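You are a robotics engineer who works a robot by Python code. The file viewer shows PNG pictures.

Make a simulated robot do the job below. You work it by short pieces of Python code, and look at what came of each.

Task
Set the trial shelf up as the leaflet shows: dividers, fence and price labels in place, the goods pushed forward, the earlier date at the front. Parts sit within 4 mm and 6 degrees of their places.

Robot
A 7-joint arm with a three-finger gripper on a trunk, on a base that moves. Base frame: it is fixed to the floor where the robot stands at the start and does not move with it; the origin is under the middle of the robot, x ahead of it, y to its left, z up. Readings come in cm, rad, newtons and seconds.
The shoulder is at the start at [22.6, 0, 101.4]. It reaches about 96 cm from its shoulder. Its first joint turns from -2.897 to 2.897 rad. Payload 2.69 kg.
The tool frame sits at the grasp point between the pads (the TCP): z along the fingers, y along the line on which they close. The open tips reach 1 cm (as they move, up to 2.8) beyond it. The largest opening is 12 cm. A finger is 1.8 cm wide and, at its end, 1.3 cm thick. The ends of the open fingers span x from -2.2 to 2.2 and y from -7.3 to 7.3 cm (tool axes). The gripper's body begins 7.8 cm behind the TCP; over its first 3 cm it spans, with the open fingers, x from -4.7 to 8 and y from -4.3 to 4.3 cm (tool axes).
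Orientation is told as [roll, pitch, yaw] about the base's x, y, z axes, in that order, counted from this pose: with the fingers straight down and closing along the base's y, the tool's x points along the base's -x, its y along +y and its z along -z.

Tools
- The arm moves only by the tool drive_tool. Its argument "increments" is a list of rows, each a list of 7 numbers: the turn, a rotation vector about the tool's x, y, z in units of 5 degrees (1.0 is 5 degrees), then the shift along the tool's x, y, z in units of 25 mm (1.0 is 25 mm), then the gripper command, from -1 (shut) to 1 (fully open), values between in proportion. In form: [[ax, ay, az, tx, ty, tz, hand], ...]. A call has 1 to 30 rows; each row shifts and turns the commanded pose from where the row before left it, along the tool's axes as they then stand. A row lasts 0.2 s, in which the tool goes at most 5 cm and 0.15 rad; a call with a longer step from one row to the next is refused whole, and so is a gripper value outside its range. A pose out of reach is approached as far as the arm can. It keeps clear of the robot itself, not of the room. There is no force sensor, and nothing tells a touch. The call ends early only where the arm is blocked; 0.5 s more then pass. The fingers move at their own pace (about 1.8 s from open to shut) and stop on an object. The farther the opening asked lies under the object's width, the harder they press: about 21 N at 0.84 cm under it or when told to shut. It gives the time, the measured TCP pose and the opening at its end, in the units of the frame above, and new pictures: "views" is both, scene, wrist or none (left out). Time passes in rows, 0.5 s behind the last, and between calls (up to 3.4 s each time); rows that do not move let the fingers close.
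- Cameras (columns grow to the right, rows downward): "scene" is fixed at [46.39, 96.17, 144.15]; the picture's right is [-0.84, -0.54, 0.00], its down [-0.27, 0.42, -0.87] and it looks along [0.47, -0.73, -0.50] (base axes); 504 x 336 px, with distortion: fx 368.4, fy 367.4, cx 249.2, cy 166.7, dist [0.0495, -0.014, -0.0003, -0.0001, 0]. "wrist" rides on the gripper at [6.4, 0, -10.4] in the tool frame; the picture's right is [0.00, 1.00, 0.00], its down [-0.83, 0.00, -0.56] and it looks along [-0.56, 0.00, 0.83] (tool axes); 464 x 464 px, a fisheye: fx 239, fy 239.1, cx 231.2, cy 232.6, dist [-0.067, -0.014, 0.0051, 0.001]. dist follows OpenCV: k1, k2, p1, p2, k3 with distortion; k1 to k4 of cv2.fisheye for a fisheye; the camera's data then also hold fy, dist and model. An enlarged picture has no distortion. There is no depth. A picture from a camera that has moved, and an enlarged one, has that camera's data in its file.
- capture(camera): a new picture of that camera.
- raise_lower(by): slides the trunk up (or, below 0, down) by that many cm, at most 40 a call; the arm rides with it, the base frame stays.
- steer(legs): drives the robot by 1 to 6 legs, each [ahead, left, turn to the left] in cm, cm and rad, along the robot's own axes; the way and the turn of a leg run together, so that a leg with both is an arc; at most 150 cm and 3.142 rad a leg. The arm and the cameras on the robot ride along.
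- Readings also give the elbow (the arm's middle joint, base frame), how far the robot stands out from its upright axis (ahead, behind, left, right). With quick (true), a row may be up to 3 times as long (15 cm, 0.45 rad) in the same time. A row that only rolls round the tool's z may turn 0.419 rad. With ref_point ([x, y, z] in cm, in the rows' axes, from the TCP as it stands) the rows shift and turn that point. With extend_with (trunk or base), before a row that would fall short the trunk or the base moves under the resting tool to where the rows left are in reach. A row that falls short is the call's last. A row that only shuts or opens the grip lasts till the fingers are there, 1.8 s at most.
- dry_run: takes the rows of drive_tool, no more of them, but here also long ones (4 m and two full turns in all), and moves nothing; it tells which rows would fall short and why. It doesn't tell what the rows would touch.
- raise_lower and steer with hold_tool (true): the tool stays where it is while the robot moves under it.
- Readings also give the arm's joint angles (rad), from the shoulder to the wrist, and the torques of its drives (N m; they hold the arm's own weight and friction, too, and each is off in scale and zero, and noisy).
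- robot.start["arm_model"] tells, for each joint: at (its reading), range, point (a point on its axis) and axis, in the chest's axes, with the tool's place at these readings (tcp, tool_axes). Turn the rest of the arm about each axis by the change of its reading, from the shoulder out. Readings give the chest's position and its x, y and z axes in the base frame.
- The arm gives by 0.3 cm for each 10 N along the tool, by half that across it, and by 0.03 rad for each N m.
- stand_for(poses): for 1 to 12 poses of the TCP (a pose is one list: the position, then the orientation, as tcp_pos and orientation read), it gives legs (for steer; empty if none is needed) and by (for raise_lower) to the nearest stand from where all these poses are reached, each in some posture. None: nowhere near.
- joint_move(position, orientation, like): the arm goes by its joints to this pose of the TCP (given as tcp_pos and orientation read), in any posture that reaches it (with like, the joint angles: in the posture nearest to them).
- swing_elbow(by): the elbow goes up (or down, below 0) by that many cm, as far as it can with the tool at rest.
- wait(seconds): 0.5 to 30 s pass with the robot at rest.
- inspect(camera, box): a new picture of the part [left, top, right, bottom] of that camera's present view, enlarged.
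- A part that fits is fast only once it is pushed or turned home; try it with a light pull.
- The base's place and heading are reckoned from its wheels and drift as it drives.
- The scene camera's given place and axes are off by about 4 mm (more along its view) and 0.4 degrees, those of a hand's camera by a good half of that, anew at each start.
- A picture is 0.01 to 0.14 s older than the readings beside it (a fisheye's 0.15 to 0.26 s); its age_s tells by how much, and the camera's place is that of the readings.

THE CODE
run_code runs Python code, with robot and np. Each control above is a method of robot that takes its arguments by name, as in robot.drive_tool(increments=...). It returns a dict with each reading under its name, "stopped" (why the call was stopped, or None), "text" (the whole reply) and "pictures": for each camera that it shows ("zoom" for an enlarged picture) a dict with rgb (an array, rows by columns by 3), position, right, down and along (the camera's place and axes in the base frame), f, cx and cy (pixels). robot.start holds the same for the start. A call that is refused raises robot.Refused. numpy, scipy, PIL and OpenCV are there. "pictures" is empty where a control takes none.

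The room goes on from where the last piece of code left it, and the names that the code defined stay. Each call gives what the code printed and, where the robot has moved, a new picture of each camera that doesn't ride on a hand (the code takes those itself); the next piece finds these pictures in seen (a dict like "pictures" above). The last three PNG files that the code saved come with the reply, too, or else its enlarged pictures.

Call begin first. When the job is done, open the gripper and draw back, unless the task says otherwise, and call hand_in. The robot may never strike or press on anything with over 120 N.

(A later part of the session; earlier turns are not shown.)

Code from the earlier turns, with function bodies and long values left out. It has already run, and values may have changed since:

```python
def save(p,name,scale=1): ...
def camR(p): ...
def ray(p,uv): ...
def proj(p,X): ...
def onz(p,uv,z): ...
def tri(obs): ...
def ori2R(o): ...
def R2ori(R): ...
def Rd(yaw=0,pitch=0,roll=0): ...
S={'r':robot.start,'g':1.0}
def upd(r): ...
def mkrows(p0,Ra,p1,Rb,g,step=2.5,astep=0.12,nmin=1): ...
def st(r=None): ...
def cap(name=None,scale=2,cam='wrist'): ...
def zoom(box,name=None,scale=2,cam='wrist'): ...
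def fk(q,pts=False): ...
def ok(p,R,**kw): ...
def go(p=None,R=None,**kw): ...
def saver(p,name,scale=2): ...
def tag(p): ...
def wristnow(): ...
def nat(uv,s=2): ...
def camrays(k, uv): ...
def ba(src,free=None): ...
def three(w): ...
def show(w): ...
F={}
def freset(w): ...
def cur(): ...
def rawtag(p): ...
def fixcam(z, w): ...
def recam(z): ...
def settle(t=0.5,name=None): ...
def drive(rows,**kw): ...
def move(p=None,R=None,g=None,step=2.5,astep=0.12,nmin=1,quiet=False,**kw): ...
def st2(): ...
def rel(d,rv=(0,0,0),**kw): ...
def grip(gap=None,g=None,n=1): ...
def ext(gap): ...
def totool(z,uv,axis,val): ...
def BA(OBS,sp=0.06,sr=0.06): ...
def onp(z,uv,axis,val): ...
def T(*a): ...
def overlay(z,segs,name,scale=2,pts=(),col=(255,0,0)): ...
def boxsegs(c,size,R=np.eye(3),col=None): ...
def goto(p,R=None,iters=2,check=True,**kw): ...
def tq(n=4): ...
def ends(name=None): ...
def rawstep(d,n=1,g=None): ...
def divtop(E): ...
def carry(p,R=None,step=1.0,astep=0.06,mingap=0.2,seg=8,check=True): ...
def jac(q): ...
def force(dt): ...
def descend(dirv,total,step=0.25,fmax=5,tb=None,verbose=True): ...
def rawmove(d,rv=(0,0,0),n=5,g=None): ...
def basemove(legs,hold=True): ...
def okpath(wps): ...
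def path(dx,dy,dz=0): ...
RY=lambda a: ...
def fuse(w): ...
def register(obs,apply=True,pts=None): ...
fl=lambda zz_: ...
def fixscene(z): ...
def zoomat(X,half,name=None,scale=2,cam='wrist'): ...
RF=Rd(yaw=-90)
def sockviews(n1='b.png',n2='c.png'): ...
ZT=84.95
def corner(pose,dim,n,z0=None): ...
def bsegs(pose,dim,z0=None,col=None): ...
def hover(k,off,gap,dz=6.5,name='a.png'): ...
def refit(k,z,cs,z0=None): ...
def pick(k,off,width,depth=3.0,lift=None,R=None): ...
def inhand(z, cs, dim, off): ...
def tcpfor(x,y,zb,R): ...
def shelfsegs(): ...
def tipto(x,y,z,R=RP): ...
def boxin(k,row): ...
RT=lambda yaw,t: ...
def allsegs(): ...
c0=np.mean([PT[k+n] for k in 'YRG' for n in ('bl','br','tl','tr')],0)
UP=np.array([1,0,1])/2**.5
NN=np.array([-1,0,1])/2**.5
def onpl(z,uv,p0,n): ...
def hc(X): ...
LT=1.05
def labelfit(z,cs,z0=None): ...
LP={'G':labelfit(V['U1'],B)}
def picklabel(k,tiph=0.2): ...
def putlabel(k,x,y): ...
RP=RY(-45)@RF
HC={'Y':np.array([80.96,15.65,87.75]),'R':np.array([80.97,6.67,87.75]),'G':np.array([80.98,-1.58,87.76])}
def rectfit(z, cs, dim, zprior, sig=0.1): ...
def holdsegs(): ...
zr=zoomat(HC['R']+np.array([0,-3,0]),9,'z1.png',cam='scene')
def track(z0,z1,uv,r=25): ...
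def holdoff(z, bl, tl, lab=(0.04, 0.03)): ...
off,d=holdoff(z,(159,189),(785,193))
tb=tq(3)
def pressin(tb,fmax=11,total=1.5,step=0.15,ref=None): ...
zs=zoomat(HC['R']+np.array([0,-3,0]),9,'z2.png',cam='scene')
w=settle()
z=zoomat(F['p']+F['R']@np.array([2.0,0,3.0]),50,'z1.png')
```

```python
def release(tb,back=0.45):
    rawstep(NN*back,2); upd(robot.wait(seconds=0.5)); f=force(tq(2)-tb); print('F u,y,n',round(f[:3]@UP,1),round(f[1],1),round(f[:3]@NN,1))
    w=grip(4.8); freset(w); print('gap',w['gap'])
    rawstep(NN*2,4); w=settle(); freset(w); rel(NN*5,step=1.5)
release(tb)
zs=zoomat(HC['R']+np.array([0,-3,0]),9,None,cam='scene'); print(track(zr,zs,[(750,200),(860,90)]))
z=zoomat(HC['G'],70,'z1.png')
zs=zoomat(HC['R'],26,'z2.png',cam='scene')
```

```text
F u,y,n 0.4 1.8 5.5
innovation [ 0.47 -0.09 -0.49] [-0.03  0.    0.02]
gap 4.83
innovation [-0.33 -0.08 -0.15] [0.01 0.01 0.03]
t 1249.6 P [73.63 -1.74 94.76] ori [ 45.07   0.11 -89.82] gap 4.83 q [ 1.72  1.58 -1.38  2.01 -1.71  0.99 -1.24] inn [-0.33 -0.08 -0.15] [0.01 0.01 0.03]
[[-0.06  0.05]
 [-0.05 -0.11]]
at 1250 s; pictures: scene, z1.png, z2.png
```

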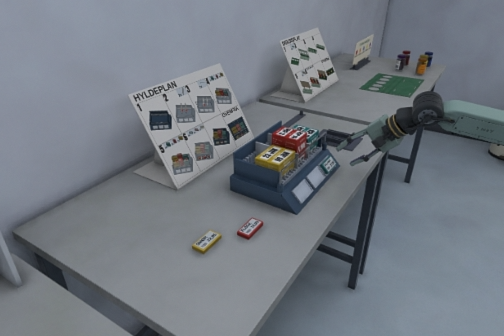

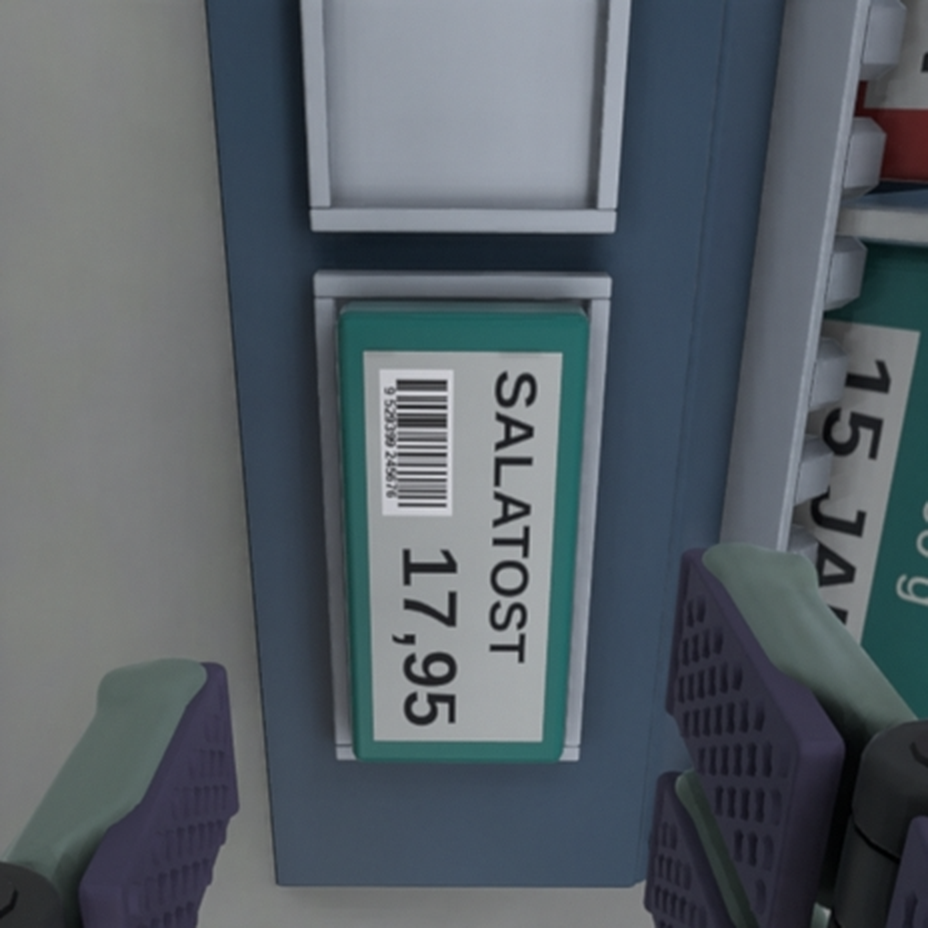

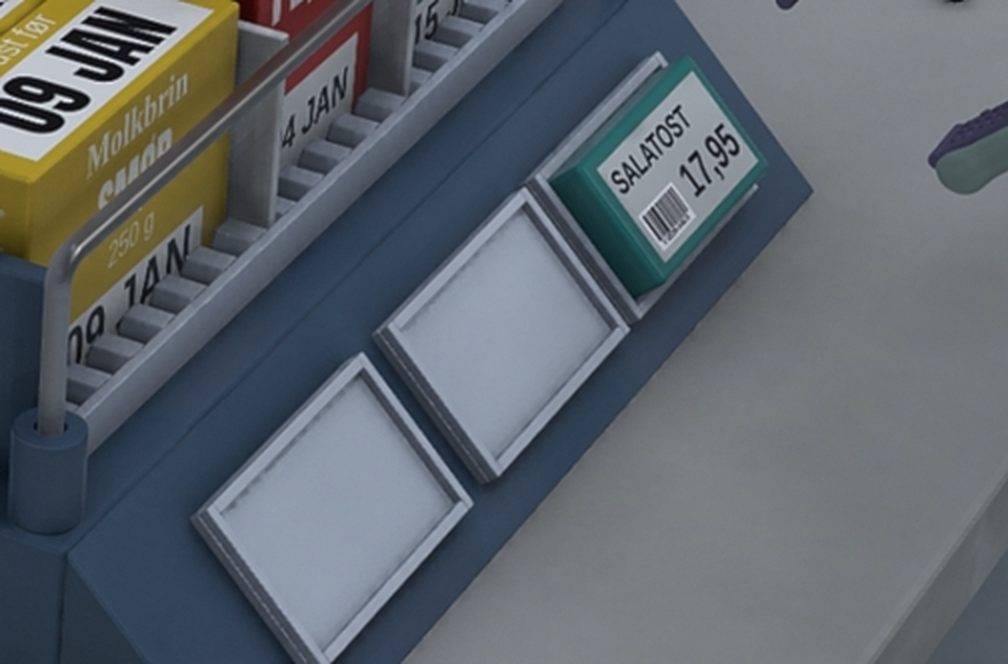

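```python
go([73,30,99],RP,quiet=True,step=2,g=5/6-1); print(S['r']['elbow'])
go([84,37,99],RF,quiet=True,step=2); print(S['r']['elbow'])
goto(np.array([LP['R'][0],LP['R'][1],93.0]),RF,iters=1,step=1.5)
z=zoomat(np.array([LP['R'][0],LP['R'][1],ZT+LT]),70,'z1.png')
overlay(z,boxsegs([LP['R'][0],LP['R'][1],ZT+LT/2],[3.6,7.0,LT]),'z1.png')
```

```text
[40.56, -2.56, 114.12]
[56.22, 15.22, 114.9]
innovation [ 0.25 -0.2  -0.05] [-0.32 -0.31 -0.15]
t 1259.1 P [85.99 35.03 93.04] ori [  0.08   0.04 -90.06] gap 4.99 q [ 0.49  1.79 -1.54  1.21 -1.37  1.68 -0.84] inn [-0.01  0.06  0.07] [ 0.08 -0.15 -0.12]
at 1259 s; pictures: scene, z1.png
```

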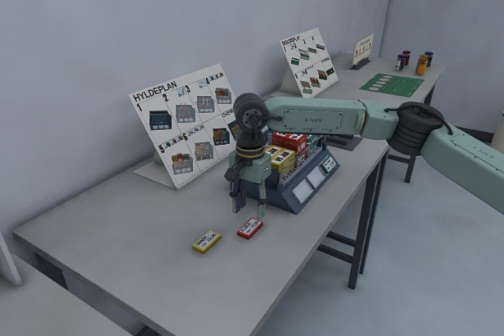

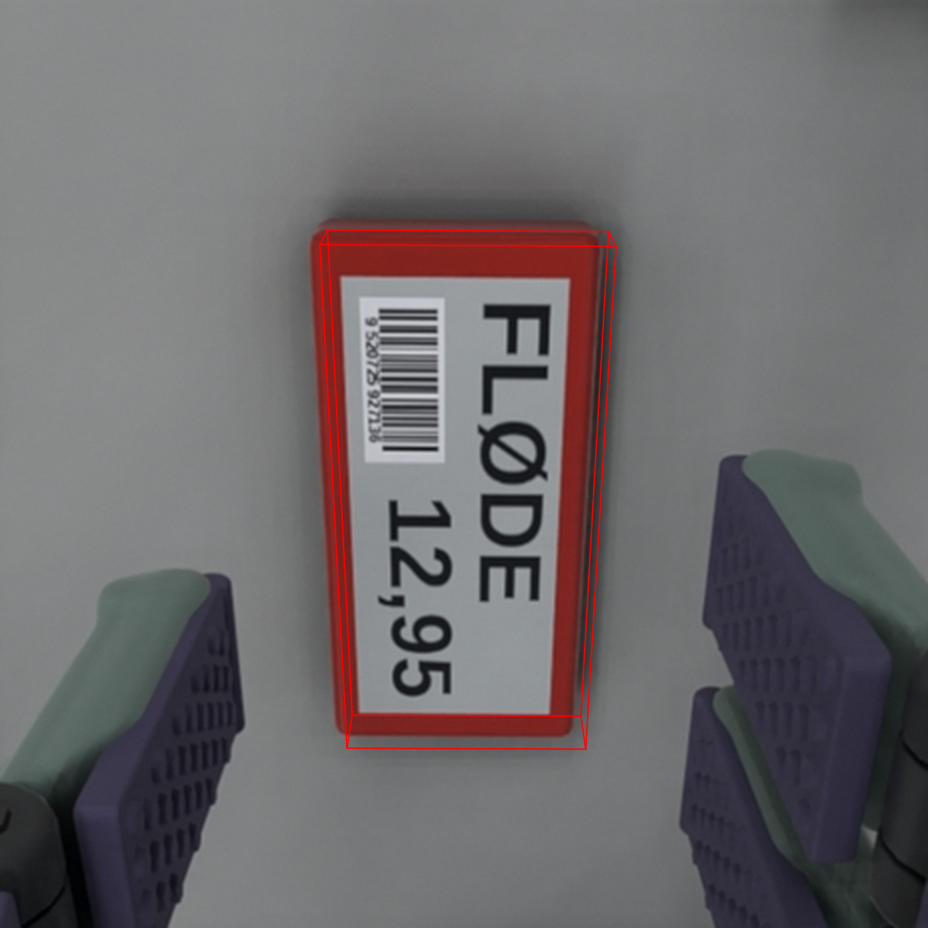

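```python
LP['R']=labelfit(z,{'FL':(340,276),'BL':(571,278),'BR':(550,714),'FR':(359,713)})
w=picklabel('R',0.48)
print(S['grz'])
z=zoomat(F['p']+F['R']@np.array([0,0,2.4]),75,'z1.png')
```

```text
label [85.84 35.12 86.  ] -0.24 6.05 2.84
t 1261.3 P [85.85 35.12 92.25] ori [  0.05   0.05 -90.21] gap 4.99 q [ 0.49  1.78 -1.54  1.23 -1.38  1.67 -0.84] inn [0.03 0.   0.01] [ 0.14 -0.14  0.08]
elbow [56.66, 13.85, 111.67]
innovation [-0.12  0.08 -0.07] [-0.21  0.4   0.19]
t 1265.5 P [85.89 35.1  88.22] ori [  0.08   0.06 -90.21] gap 4.99 q [ 0.5   1.73 -1.58  1.26 -1.41  1.61 -0.82] inn [ 0.09 -0.03 -0.06] [ 0.11 -0.14  0.05]
elbow [56.75, 13.67, 109.29]
innovation [ 0.03 -0.05 -0.  ] [ 0.08 -0.03 -0.46]
gap 3.58
t 1270.9 P [85.94 35.09 89.76] ori [  0.07   0.11 -90.66] gap 3.58 q [ 0.5   1.75 -1.57  1.24 -1.4   1.63 -0.82] inn [0.03 0.07 0.07] [-0.05  0.06  0.03]
3.266950720778283
at 1271 s; pictures: scene, z1.png
```

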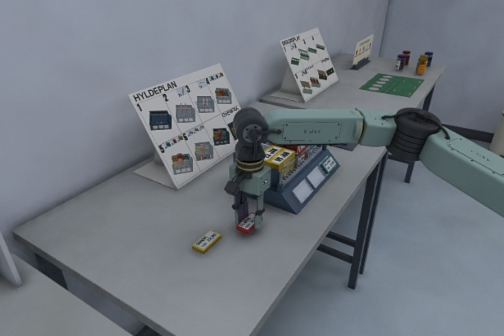

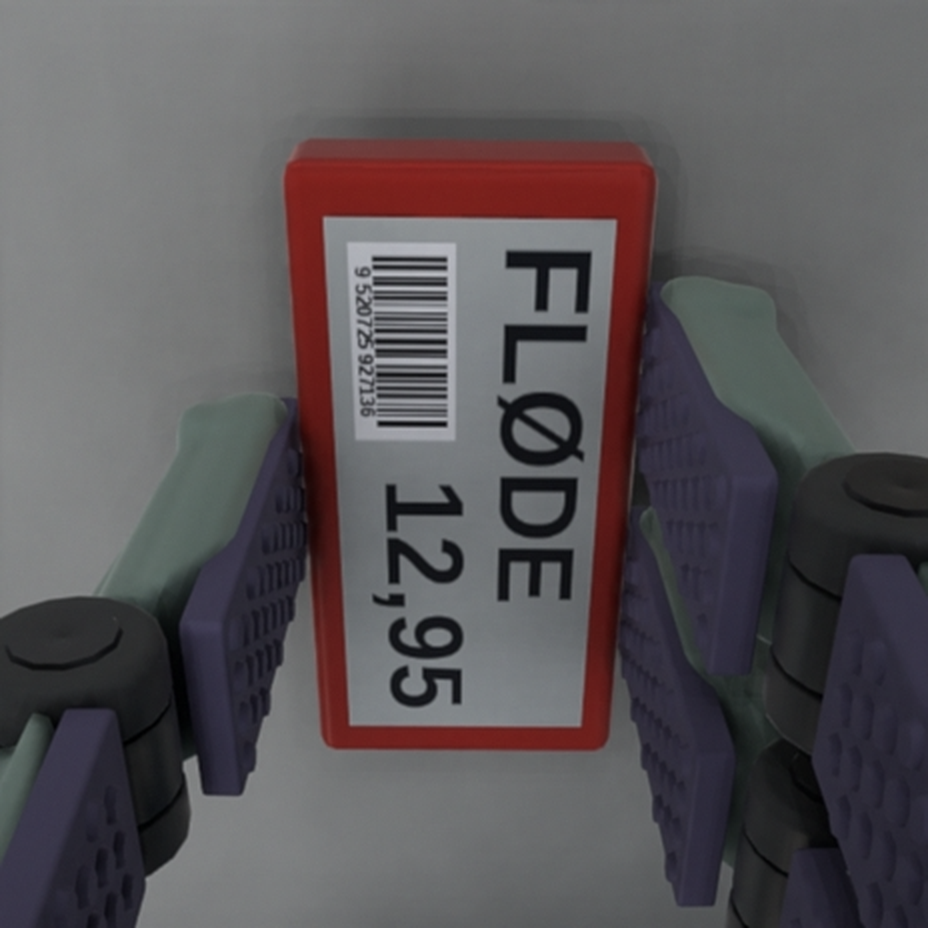

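```python
xl=rectfit(z,{'FL':(323,216),'BL':(617,219),'BR':(581,727),'FR':(349,726)},(6.0,2.8),2.16)
carry([82,36,97],RF,step=1.3,mingap=3.1)
carry([73,30,98],RP,step=1.5,astep=0.07,mingap=3.1); print(S['r']['elbow'])
carry(HC['R']+NN*(S['grz']+6),RP,step=1.5,mingap=3.1); print(S['r']['elbow'])
carry(HC['R']+[0,-0.08,0]+NN*(S['grz']+1.2),RP,step=0.8,mingap=3.1); st2()
z=zoomat(F['p']+F['R']@np.array([2.0,0,3.0]),50,'z1.png')
zs=zoomat(HC['R'],20,'z2.png',cam='scene')
```

```text
rect [0.08 0.02 2.1 ] [ 0.3  -0.32  0.26] rms 0.22
innovation [-0.02  0.03 -0.07] [ 0.32  0.48 -0.23]
[40.38, -2.49, 114.75]
innovation [ 0.19 -0.03  0.28] [-0.23 -0.24  0.21]
[24.93, -8.07, 107.89]
t 1286.4 P [77.78  6.55 90.79] ori [ 45.15  -0.13 -89.87] gap 3.58 q [ 1.55  1.62 -1.5   2.08 -1.95  0.94 -0.92] inn [-0.05 -0.06 -0.18] [-0.19 -0.22  0.2 ]
at 1286 s; pictures: scene, z1.png, z2.png
```

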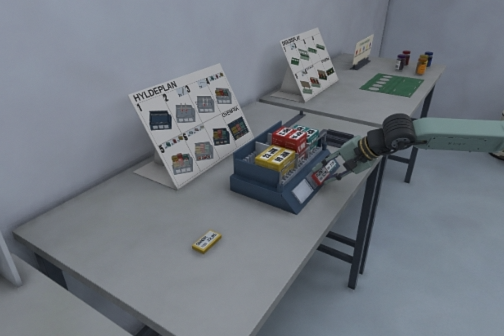

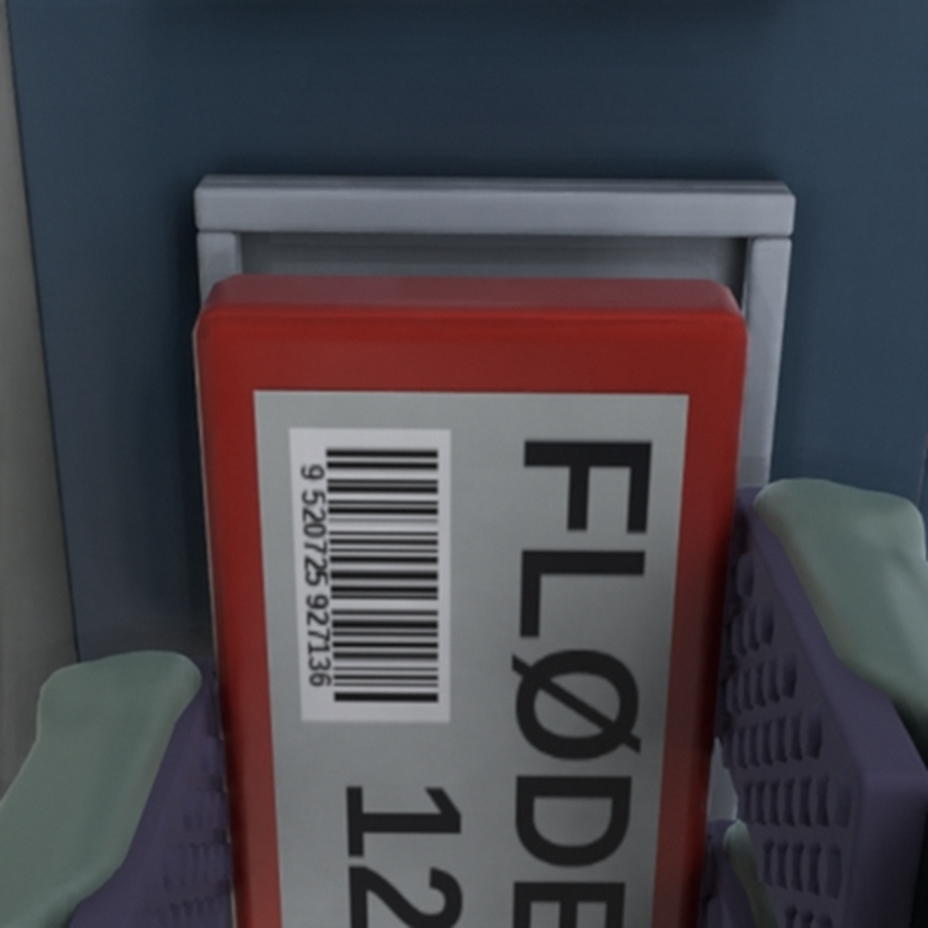

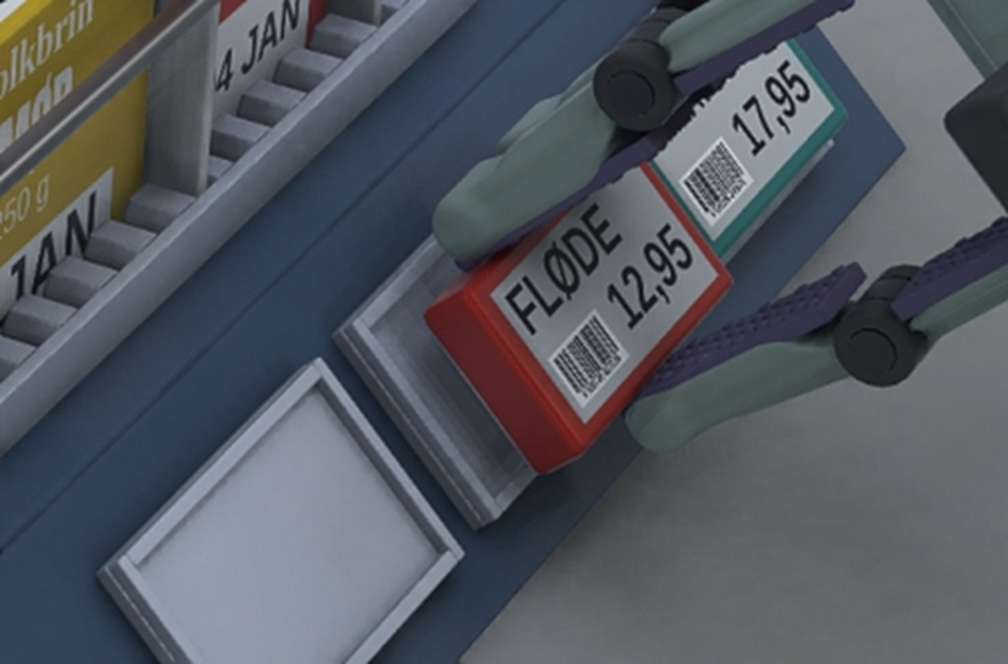

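```python
off,d=holdoff(z,(194,191),(796,196),lab=(0.06,0.03))
rawstep(F['R']@off-NN*0.6,3); w=settle(); z=zoomat(F['p']+F['R']@np.array([2.0,0,3.0]),50,'z1.png'); print(S['r']['tcp_pos'],hc(F['p']))
```

```text
dz kin/vis 4.41 4.33 off [-0.03  0.16  0.  ] yaw 0.07
[77.92, 6.76, 90.47] [0.02 6.51 3.83]
at 1288 s; pictures: scene, z1.png
```

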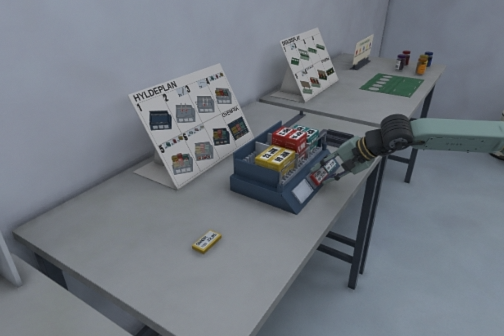

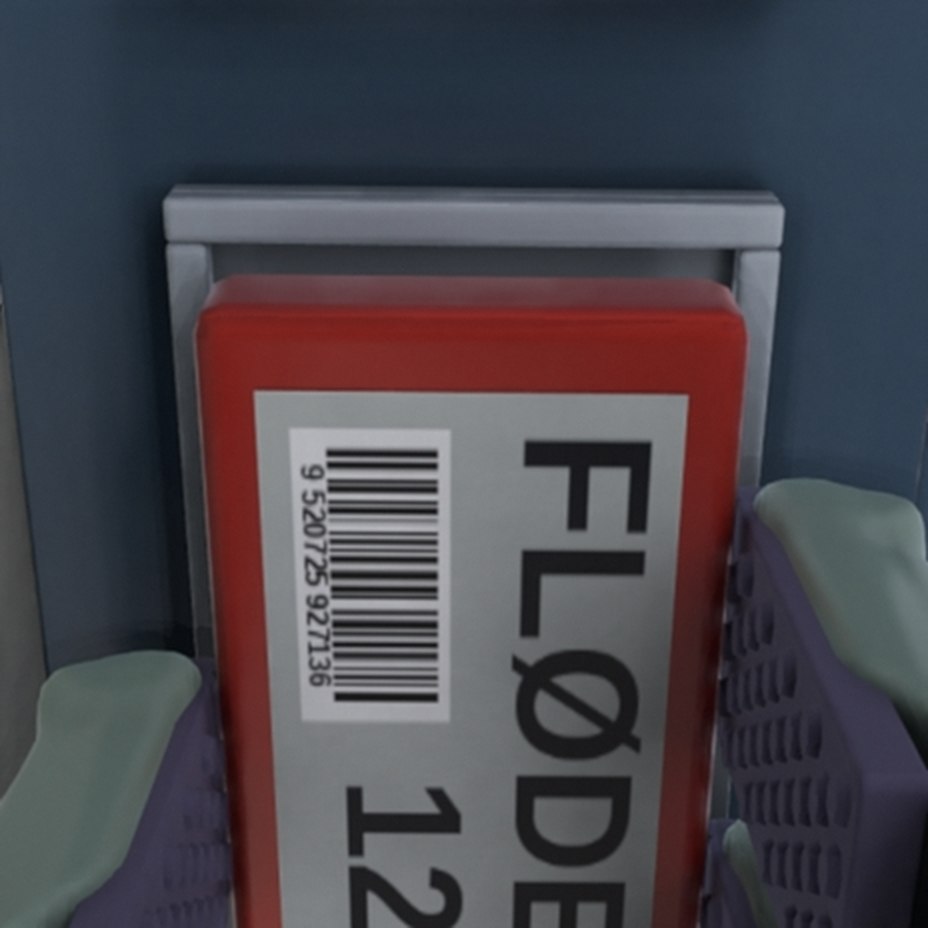

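```python
off,d=holdoff(z,(163,199),(785,206),lab=(0.06,0.03))
if np.linalg.norm(off)>0.05: rawstep(F['R']@off,1)
upd(robot.wait(seconds=0.5)); tb=tq(3)
pressin(tb,fmax=10)
zr1=zoomat(HC['R']+NN*0.5,11,'z2.png',cam='scene')
z=cap(None); w=settle(); z=zoomat(F['p']+F['R']@np.array([2.0,0,3.0]),50,'z1.png'); print(S['r']['tcp_pos'],hc(F['p']))
```

```text
dz kin/vis 3.83 3.82 off [0.   0.02 0.  ] yaw 0.22
0.15 [78.09, 6.63, 90.43] n 3.93 F u,y,n -0.4 0.2 -0.1 M [-0.02 -0.11 -0.03] 3.58
0.3 [78.31, 6.76, 90.3] n 3.68 F u,y,n -0.4 -0.0 -0.2 M [-0.   -0.11  0.  ] 3.58
0.45 [78.22, 6.85, 90.18] n 3.66 F u,y,n -0.1 -0.2 -0.2 M [ 0.03 -0.03  0.01] 3.58
0.6 [78.35, 6.82, 90.12] n 3.53 F u,y,n -0.4 0.0 -0.6 M [-0.02 -0.05 -0.04] 3.58
0.75 [78.37, 6.79, 90.07] n 3.48 F u,y,n -2.7 0.1 2.6 M [ 0.06 -0.06  0.01] 3.58
0.9 [78.37, 6.79, 90.07] n 3.48 F u,y,n -1.1 1.9 5.9 M [0.1  0.1  0.02] 3.58
1.05 [78.37, 6.79, 90.07] n 3.48 F u,y,n -3.9 0.3 11.2 M [ 0.03 -0.09 -0.03] 3.58
innovation [-0.39  0.1   0.29] [0.07 0.2  0.07]
[78.37, 6.79, 90.07] [-0.05  6.61  3.26]
at 1304 s; pictures: scene, z2.png, z1.png
```

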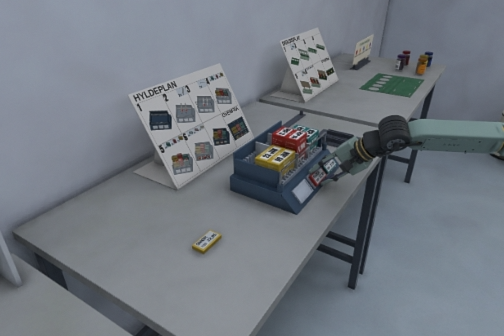

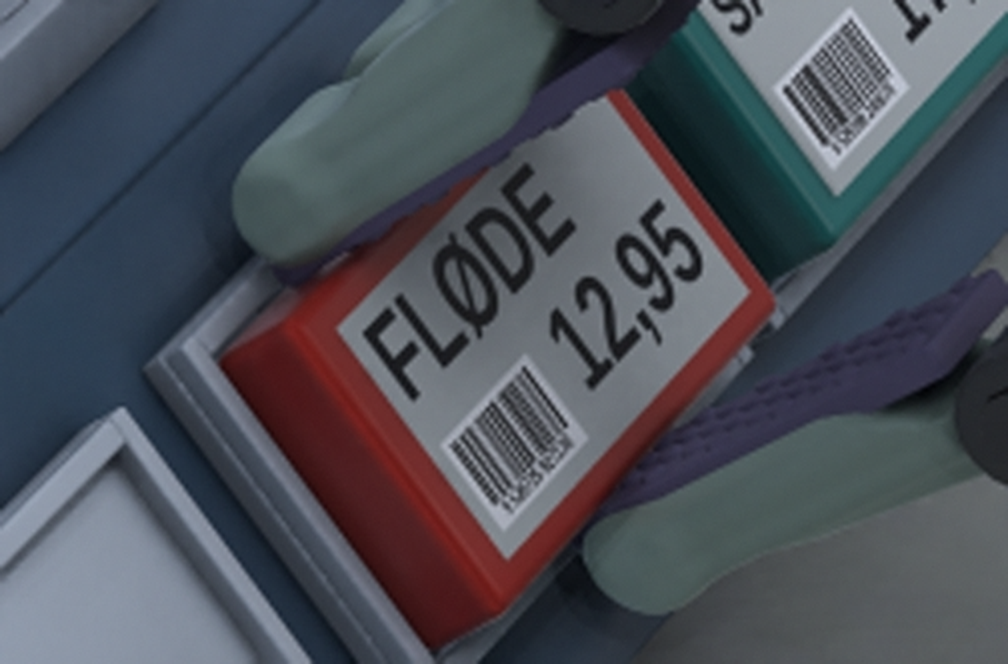

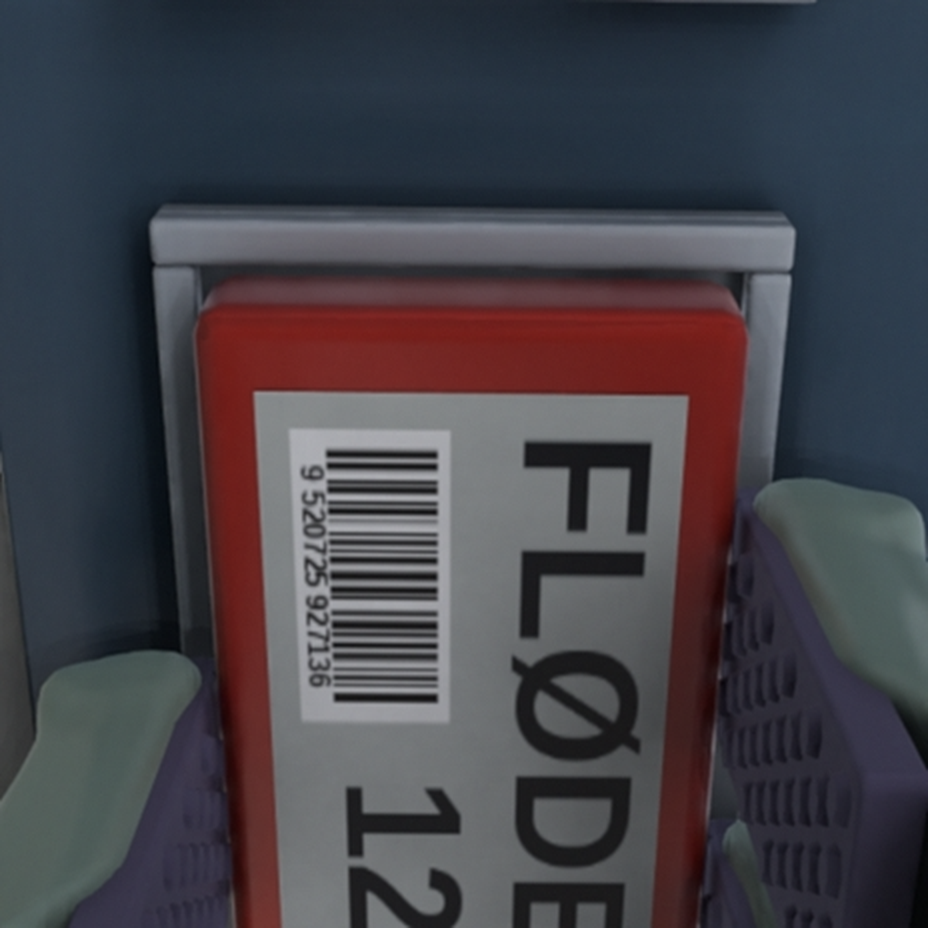

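```python
def lightpull(tb,zref,X,half,pts,fmin=-2.5):
    for i in range(9):
        rawstep(NN*0.1,1); upd(robot.wait(seconds=0.5)); f=force(tq(3)-tb)
        z_=zoomat(X,half,None,cam='scene'); tr=track(zref,z_,pts)
        print(i,S['r']['tcp_pos'],'F u,y,n',round(f[:3]@UP,1),round(f[1],1),round(f[:3]@NN,1),np.round(tr.astype(float),1).tolist())
        if np.abs(tr).max()>2: return False
        if f[:3]@NN<fmin: return True
    return None
res=lightpull(tb,zr1,HC['R']+NN*0.5,11,[(510,440),(630,300)]); print(res)
if res:
    release(tb,back=-0.15)
    z_=zoomat(HC['R']+NN*0.5,11,None,cam='scene'); print(track(zr1,z_,[(510,440),(630,300)]))
z=zoomat(HC['R']+[0,-3,0],80,'z1.png')
zs=zoomat(HC['R'],26,'z2.png',cam='scene')
```

```text
0 [78.37, 6.8, 90.06] F u,y,n -0.7 -0.5 8.4 [[0.1, 0.0], [0.1, 0.1]]
1 [78.36, 6.8, 90.06] F u,y,n -0.5 -2.5 5.5 [[-0.0, 0.0], [0.1, 0.0]]
2 [78.36, 6.8, 90.06] F u,y,n -0.5 -1.4 3.0 [[0.0, -0.1], [0.1, 0.0]]
3 [78.36, 6.8, 90.06] F u,y,n -0.6 -1.1 2.8 [[0.0, -0.1], [0.1, 0.0]]
4 [78.36, 6.8, 90.06] F u,y,n -0.0 -0.3 -0.2 [[0.1, -0.2], [0.1, 0.0]]
5 [78.36, 6.8, 90.06] F u,y,n -0.8 -2.6 -2.5 [[0.0, -0.1], [0.1, -0.0]]
6 [78.36, 6.8, 90.06] F u,y,n -0.5 -1.5 -5.6 [[0.1, -0.2], [0.1, -0.1]]
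True
F u,y,n -2.9 -0.5 -2.2
innovation [ 0.46 -0.12 -0.26] [-0.15 -0.14 -0.02]
gap 4.85
t 1326.7 P [73.7   6.43 95.08] ori [ 45.1   -0.24 -89.85] gap 4.85 q [ 1.66  1.67 -1.4   2.18 -1.83  0.98 -0.94] inn [ 0.01  0.05 -0.11] [ 0.04  0.02 -0.1 ]
[[ 0.14 -0.16]
 [-0.06 -0.1 ]]
at 1327 s; pictures: scene, z1.png, z2.png
```

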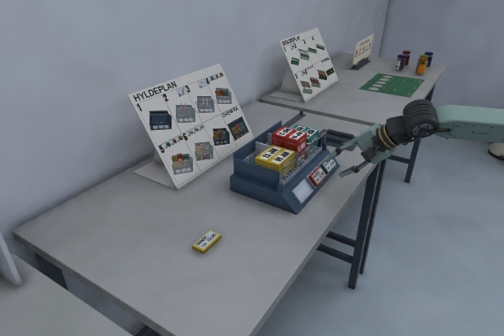

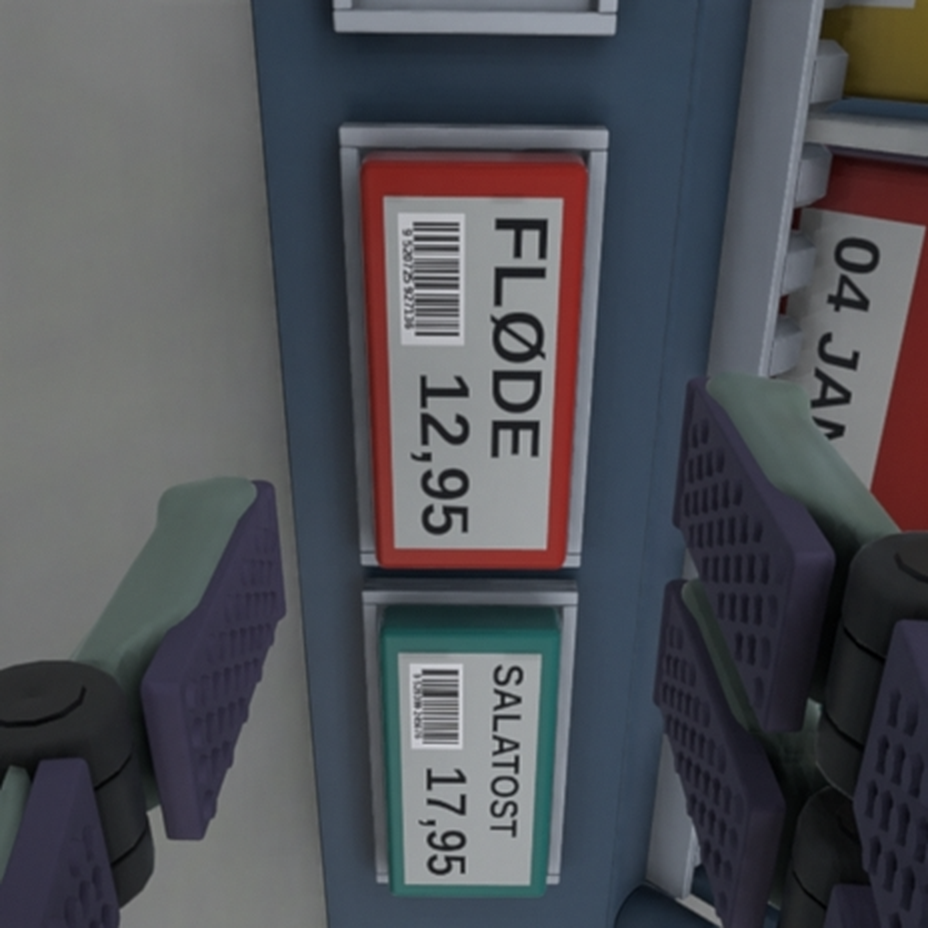

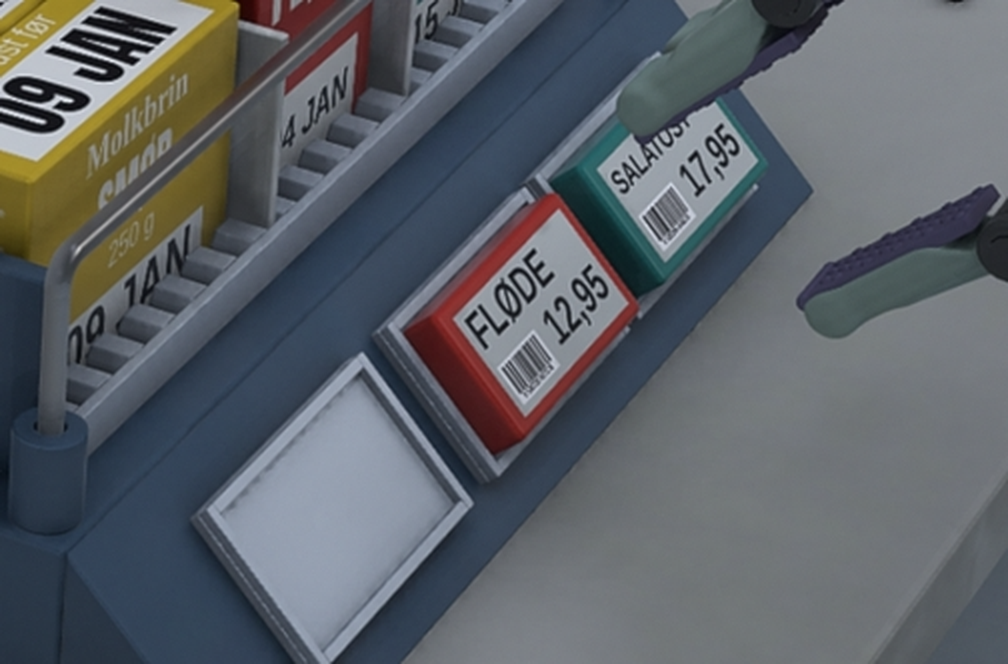

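```python
go([73,30,99],RP,quiet=True,step=2,g=5/6-1); print(S['r']['elbow'])
go([86,42,99],RF,quiet=True,step=2); print(S['r']['elbow'])
goto(np.array([LP['Y'][0],LP['Y'][1],93.0]),RF,iters=1,step=1.5)
z=zoomat(np.array([LP['Y'][0],LP['Y'][1],ZT+LT]),70,'z1.png')
overlay(z,boxsegs([LP['Y'][0],LP['Y'][1],ZT+LT/2],[3.6,7.0,LT]),'z1.png')
```

```text
[39.9, -2.04, 115.66]
innovation [0.3  0.07 0.11] [ 0.35 -0.26  0.01]
[57.82, 20.84, 114.13]
innovation [-0.1  -0.3  -0.02] [-0.31  0.15  0.01]
t 1335.8 P [91.97 45.04 92.98] ori [ -0.09  -0.16 -89.98] gap 4.95 q [ 0.03  1.77 -1.59  0.58 -1.45  1.73 -1.02] inn [-0.05  0.08 -0.04] [-0.3   0.16  0.04]
at 1336 s; pictures: scene, z1.png
```

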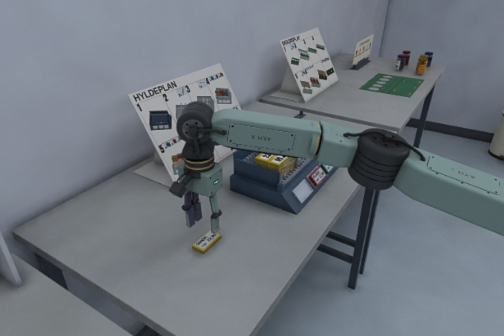

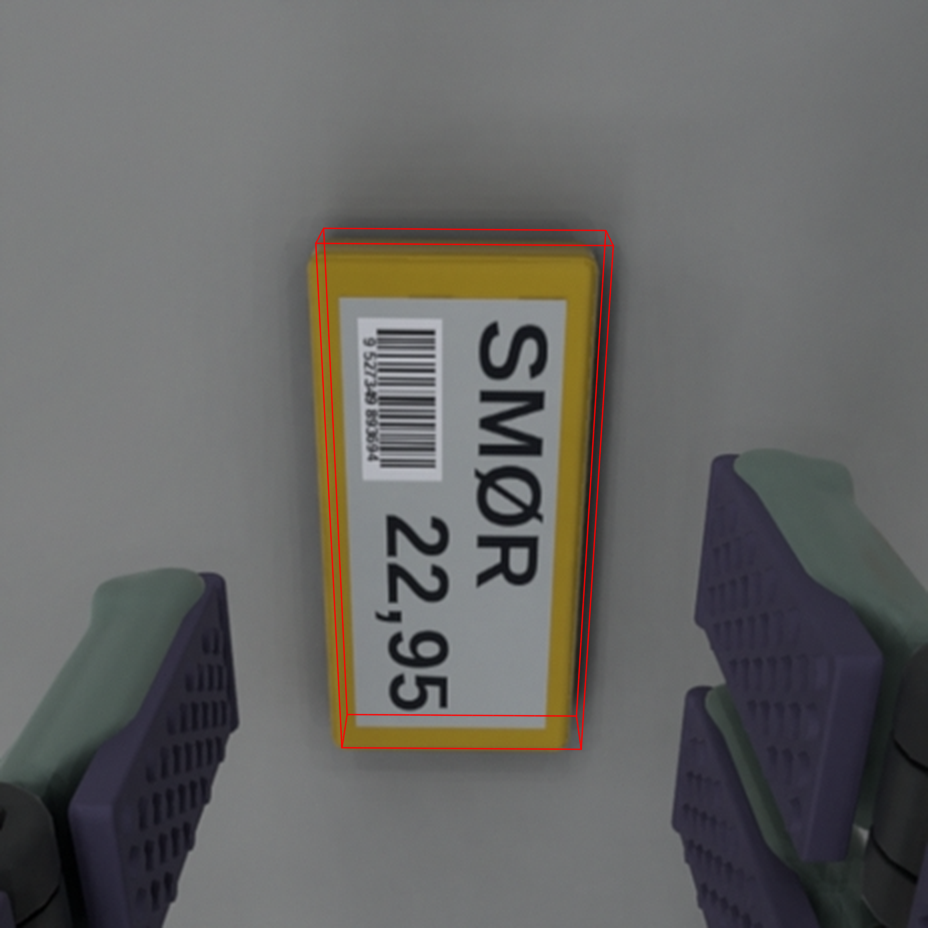

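```python
LP['Y']=labelfit(z,{'FL':(339,297),'BL':(567,300),'BR':(545,729),'FR':(356,728)})
w=picklabel('Y',0.48)
print(S['grz'])
z=zoomat(F['p']+F['R']@np.array([0,0,2.4]),75,'z1.png')
```

```text
label [91.85 44.85 86.  ] -0.26 6.04 2.82
innovation [-0.05  0.04  0.07] [ 0.37 -0.01 -0.2 ]
innovation [-0.06  0.06 -0.11] [-0.02 -0.28  0.32]
t 1338.1 P [91.79 44.91 92.14] ori [  0.28  -0.02 -89.94] gap 4.95 q [ 0.07  1.76 -1.59  0.65 -1.45  1.7  -0.99] inn [-0.06  0.06 -0.11] [-0.02 -0.28  0.32]
elbow [59.66, 28.55, 110.48]
innovation [-0.02  0.04 -0.06] [ 0.12  0.36 -0.19]
innovation [-0.03  0.04  0.05] [-0.01 -0.31  0.3 ]
t 1342.1 P [91.82 44.89 88.3 ] ori [  0.31  -0.01 -89.96] gap 4.95 q [ 0.1   1.71 -1.6   0.72 -1.46  1.65 -0.96] inn [-0.03  0.04  0.05] [-0.01 -0.31  0.3 ]
elbow [59.98, 27.59, 108.41]
gap 3.58
t 1347.4 P [91.8  44.82 89.84] ori [  0.31  -0.01 -89.97] gap 3.58 q [ 0.09  1.73 -1.6   0.7  -1.45  1.67 -0.97] inn [-0.05 -0.13  0.07] [ 0.01 -0.01 -0.02]
3.3478381027721156
at 1347 s; pictures: scene, z1.png
```

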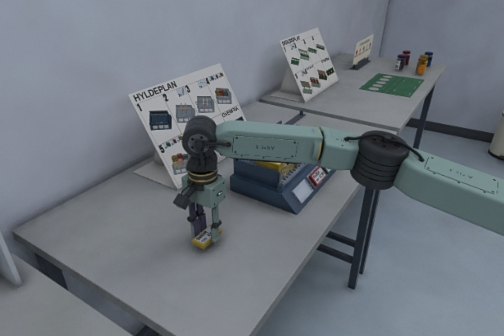

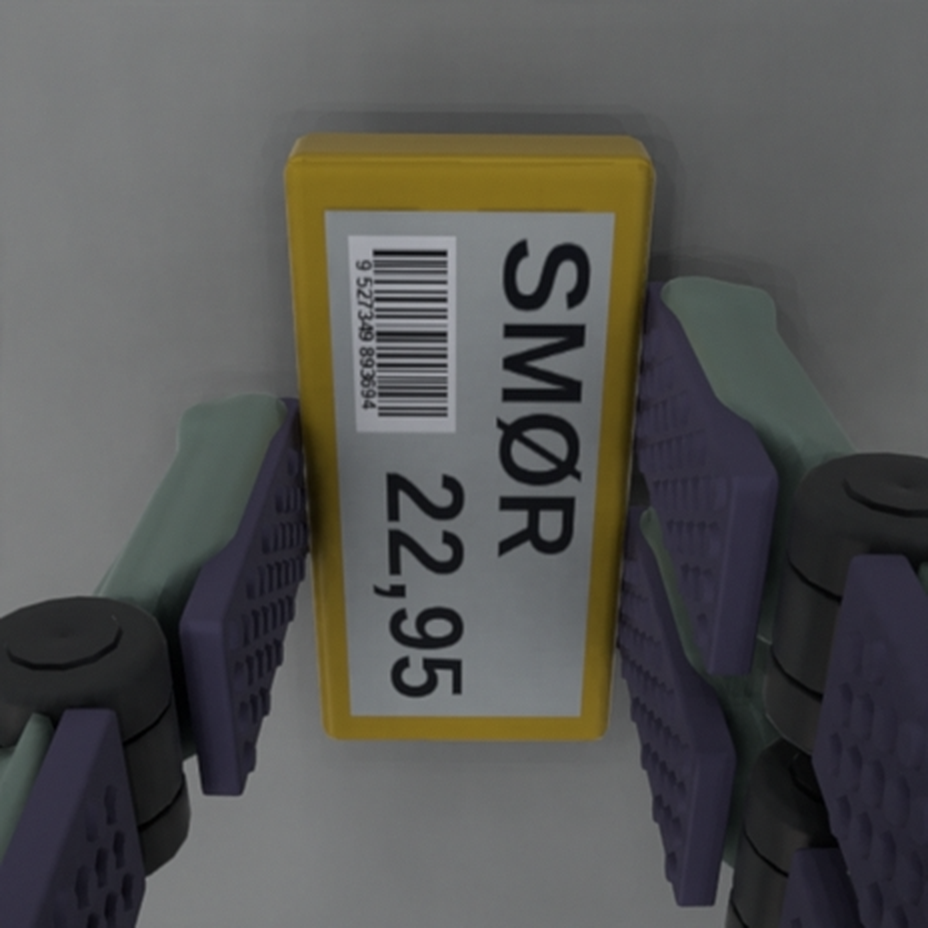

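```python
xl=rectfit(z,{'FL':(324,210),'BL':(614,212),'BR':(581,716),'FR':(351,715)},(6.0,2.8),2.25)
carry([86,42,97],RF,step=1.3,mingap=3.1)
carry([73,30,98],RP,step=1.5,astep=0.07,mingap=3.1); print(S['r']['elbow'])
carry(HC['Y']+NN*(S['grz']+6),RP,step=1.5,mingap=3.1); print(S['r']['elbow'])
carry(HC['Y']+[0,-0.12,0]+NN*(S['grz']+1.2),RP,step=0.8,mingap=3.1); st2()
z=zoomat(F['p']+F['R']@np.array([2.0,0,3.0]),50,'z1.png')
zs=zoomat(HC['Y'],20,'z2.png',cam='scene')
```

```text
rect [0.1  0.02 2.28] [0.12 0.01 0.06] rms 0.17
[40.27, -2.27, 115.47]
[29.58, -7.38, 110.38]
t 1361.9 P [77.78 15.6  90.91] ori [ 45.    -0.07 -90.22] gap 3.58 q [ 1.41  1.69 -1.52  2.2  -2.07  1.02 -0.6 ] inn [ 0.05  0.11 -0.09] [-0.1  -0.01 -0.33]
at 1362 s; pictures: scene, z1.png, z2.png
```

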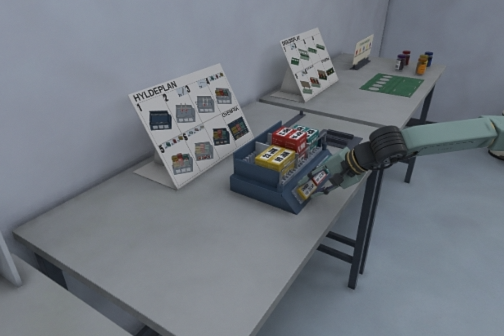

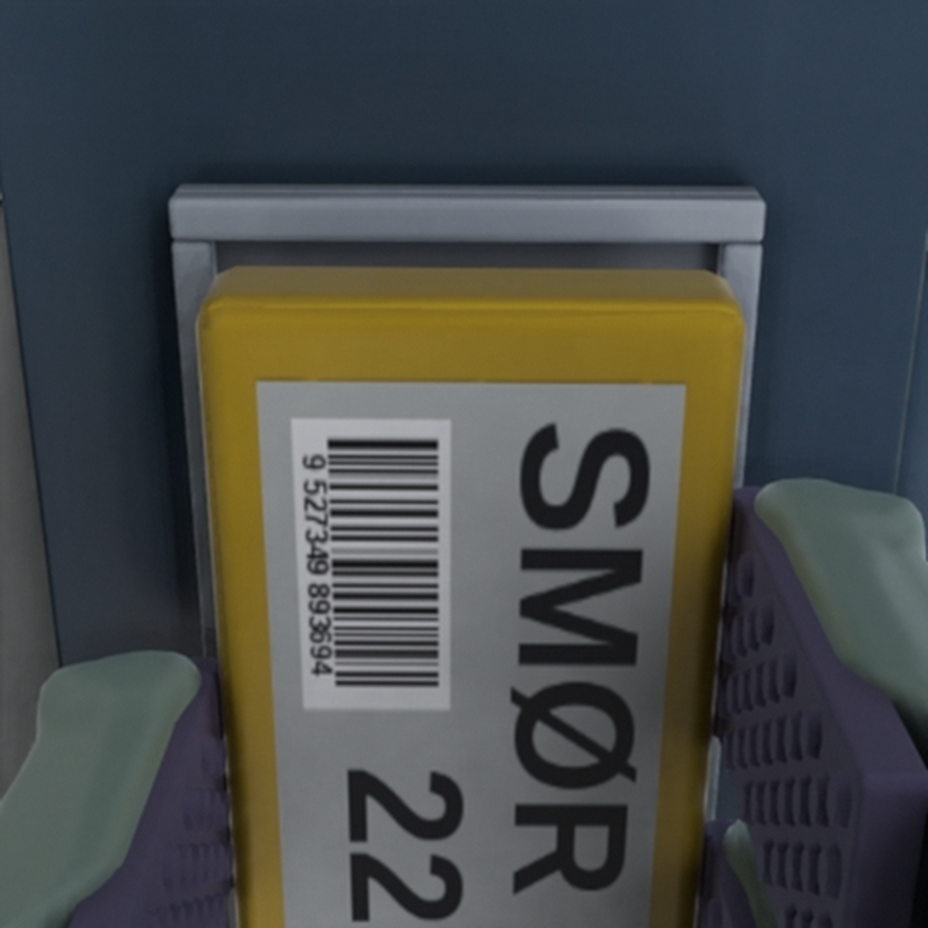

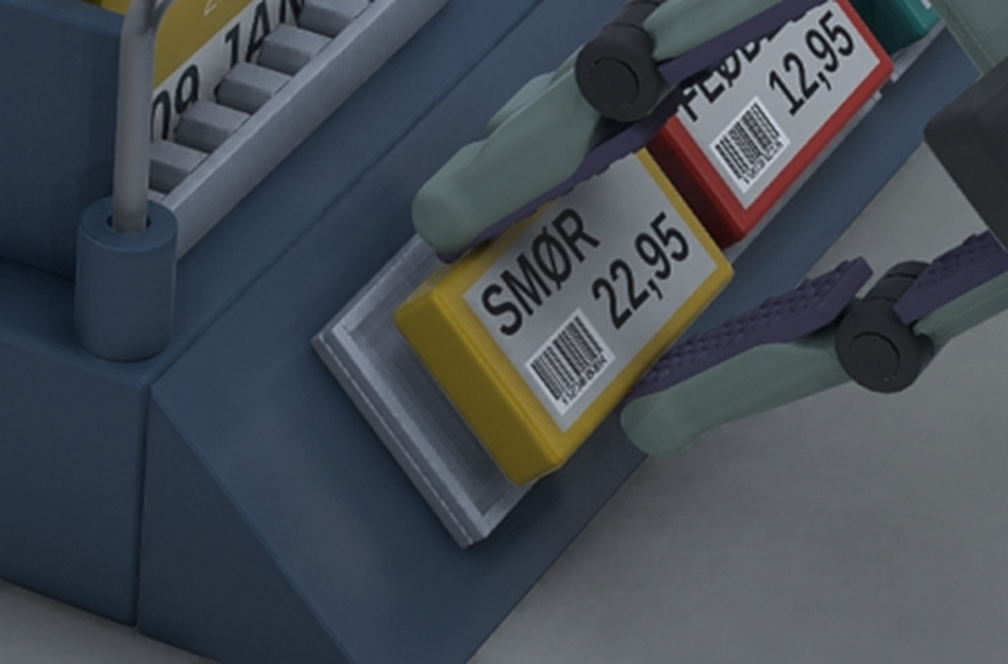

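```python
off,d=holdoff(z,(169,198),(767,201),lab=(0.10,0.03))
rawstep(F['R']@off-NN*0.6,3); w=settle(); z=zoomat(F['p']+F['R']@np.array([2.0,0,3.0]),50,'z1.png'); print(S['r']['tcp_pos'],hc(F['p']))
```

```text
dz kin/vis 4.49 4.41 off [-0.12 -0.03  0.  ] yaw -0.1
[77.79, 15.56, 90.51] [-0.06 15.42  3.95]
at 1363 s; pictures: scene, z1.png
```

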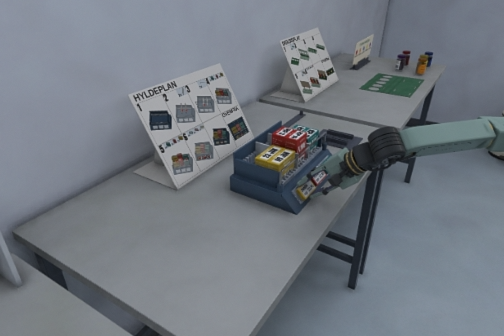

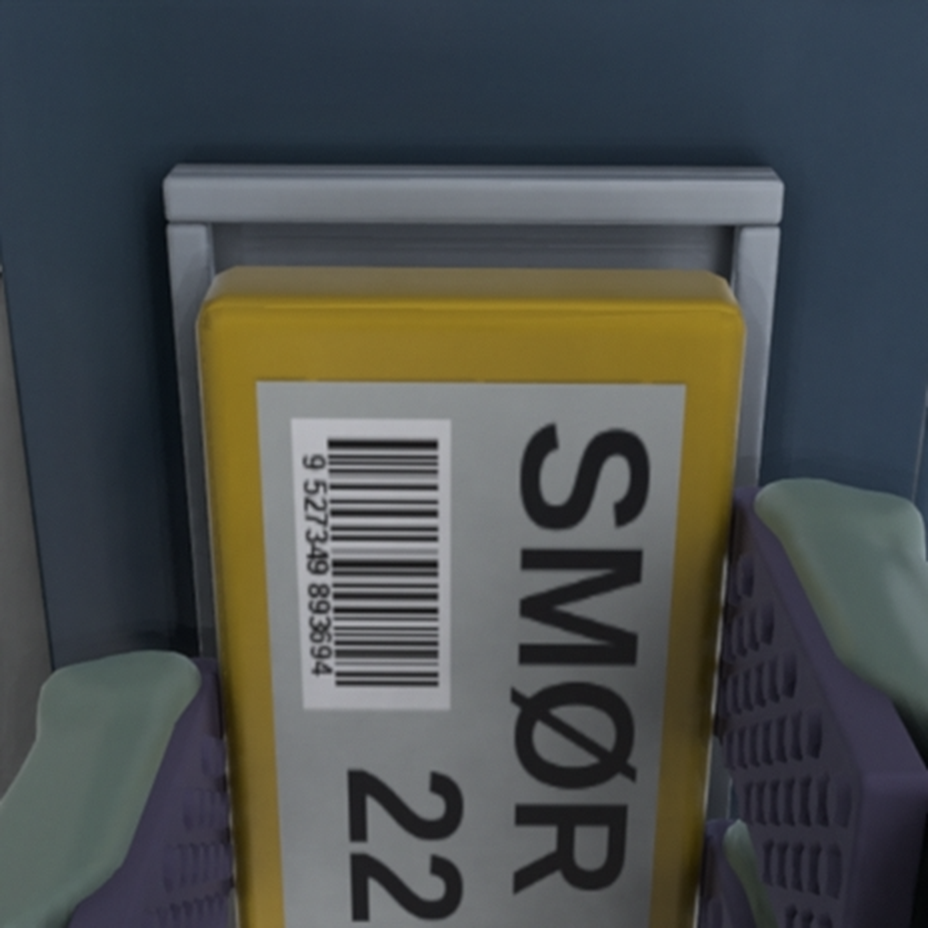

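```python
off,d=holdoff(z,(163,179),(784,182),lab=(0.10,0.03))
if np.linalg.norm(off)>0.05: rawstep(F['R']@off,1)
upd(robot.wait(seconds=0.5)); tb=tq(3)
pressin(tb,fmax=10)
zr1=zoomat(HC['Y']+NN*0.5,11,'z2.png',cam='scene')
w=settle(); z=zoomat(F['p']+F['R']@np.array([2.0,0,3.0]),50,'z1.png'); print(S['r']['tcp_pos'],hc(F['p']))
```

```text
dz kin/vis 3.95 3.93 off [0.08 0.01 0.  ] yaw -0.12
0.15 [77.95, 15.82, 90.46] n 4.05 F u,y,n -0.1 -0.2 -0.0 M [ 0.03 -0.01  0.05] 3.58
0.3 [77.99, 15.74, 90.34] n 3.94 F u,y,n 0.1 -0.2 0.1 M [0.05 0.06 0.05] 3.58
0.45 [78.0, 15.9, 90.25] n 3.87 F u,y,n 0.6 0.1 0.3 M [-0.01  0.1  -0.02] 3.58
0.6 [78.06, 15.83, 90.13] n 3.74 F u,y,n 0.4 -0.8 0.2 M [0.   0.12 0.  ] 3.58
0.75 [78.2, 15.79, 90.1] n 3.62 F u,y,n 0.2 -3.1 3.6 M [ 0.21 -0.05  0.25] 3.58
0.9 [78.2, 15.8, 90.09] n 3.61 F u,y,n 2.8 -2.2 5.9 M [0.11 0.08 0.22] 3.58
1.05 [78.2, 15.8, 90.1] n 3.62 F u,y,n 0.2 -1.7 8.5 M [0.08 0.05 0.14] 3.58
1.2 [78.2, 15.8, 90.09] n 3.61 F u,y,n -0.2 -1.3 13.9 M [ 0.09 -0.01  0.15] 3.58
innovation [-0.51  0.05  0.42] [-0.01 -0.16  0.14]
[78.2, 15.8, 90.09] [-0.11 15.56  3.41]
at 1382 s; pictures: scene, z2.png, z1.png
```

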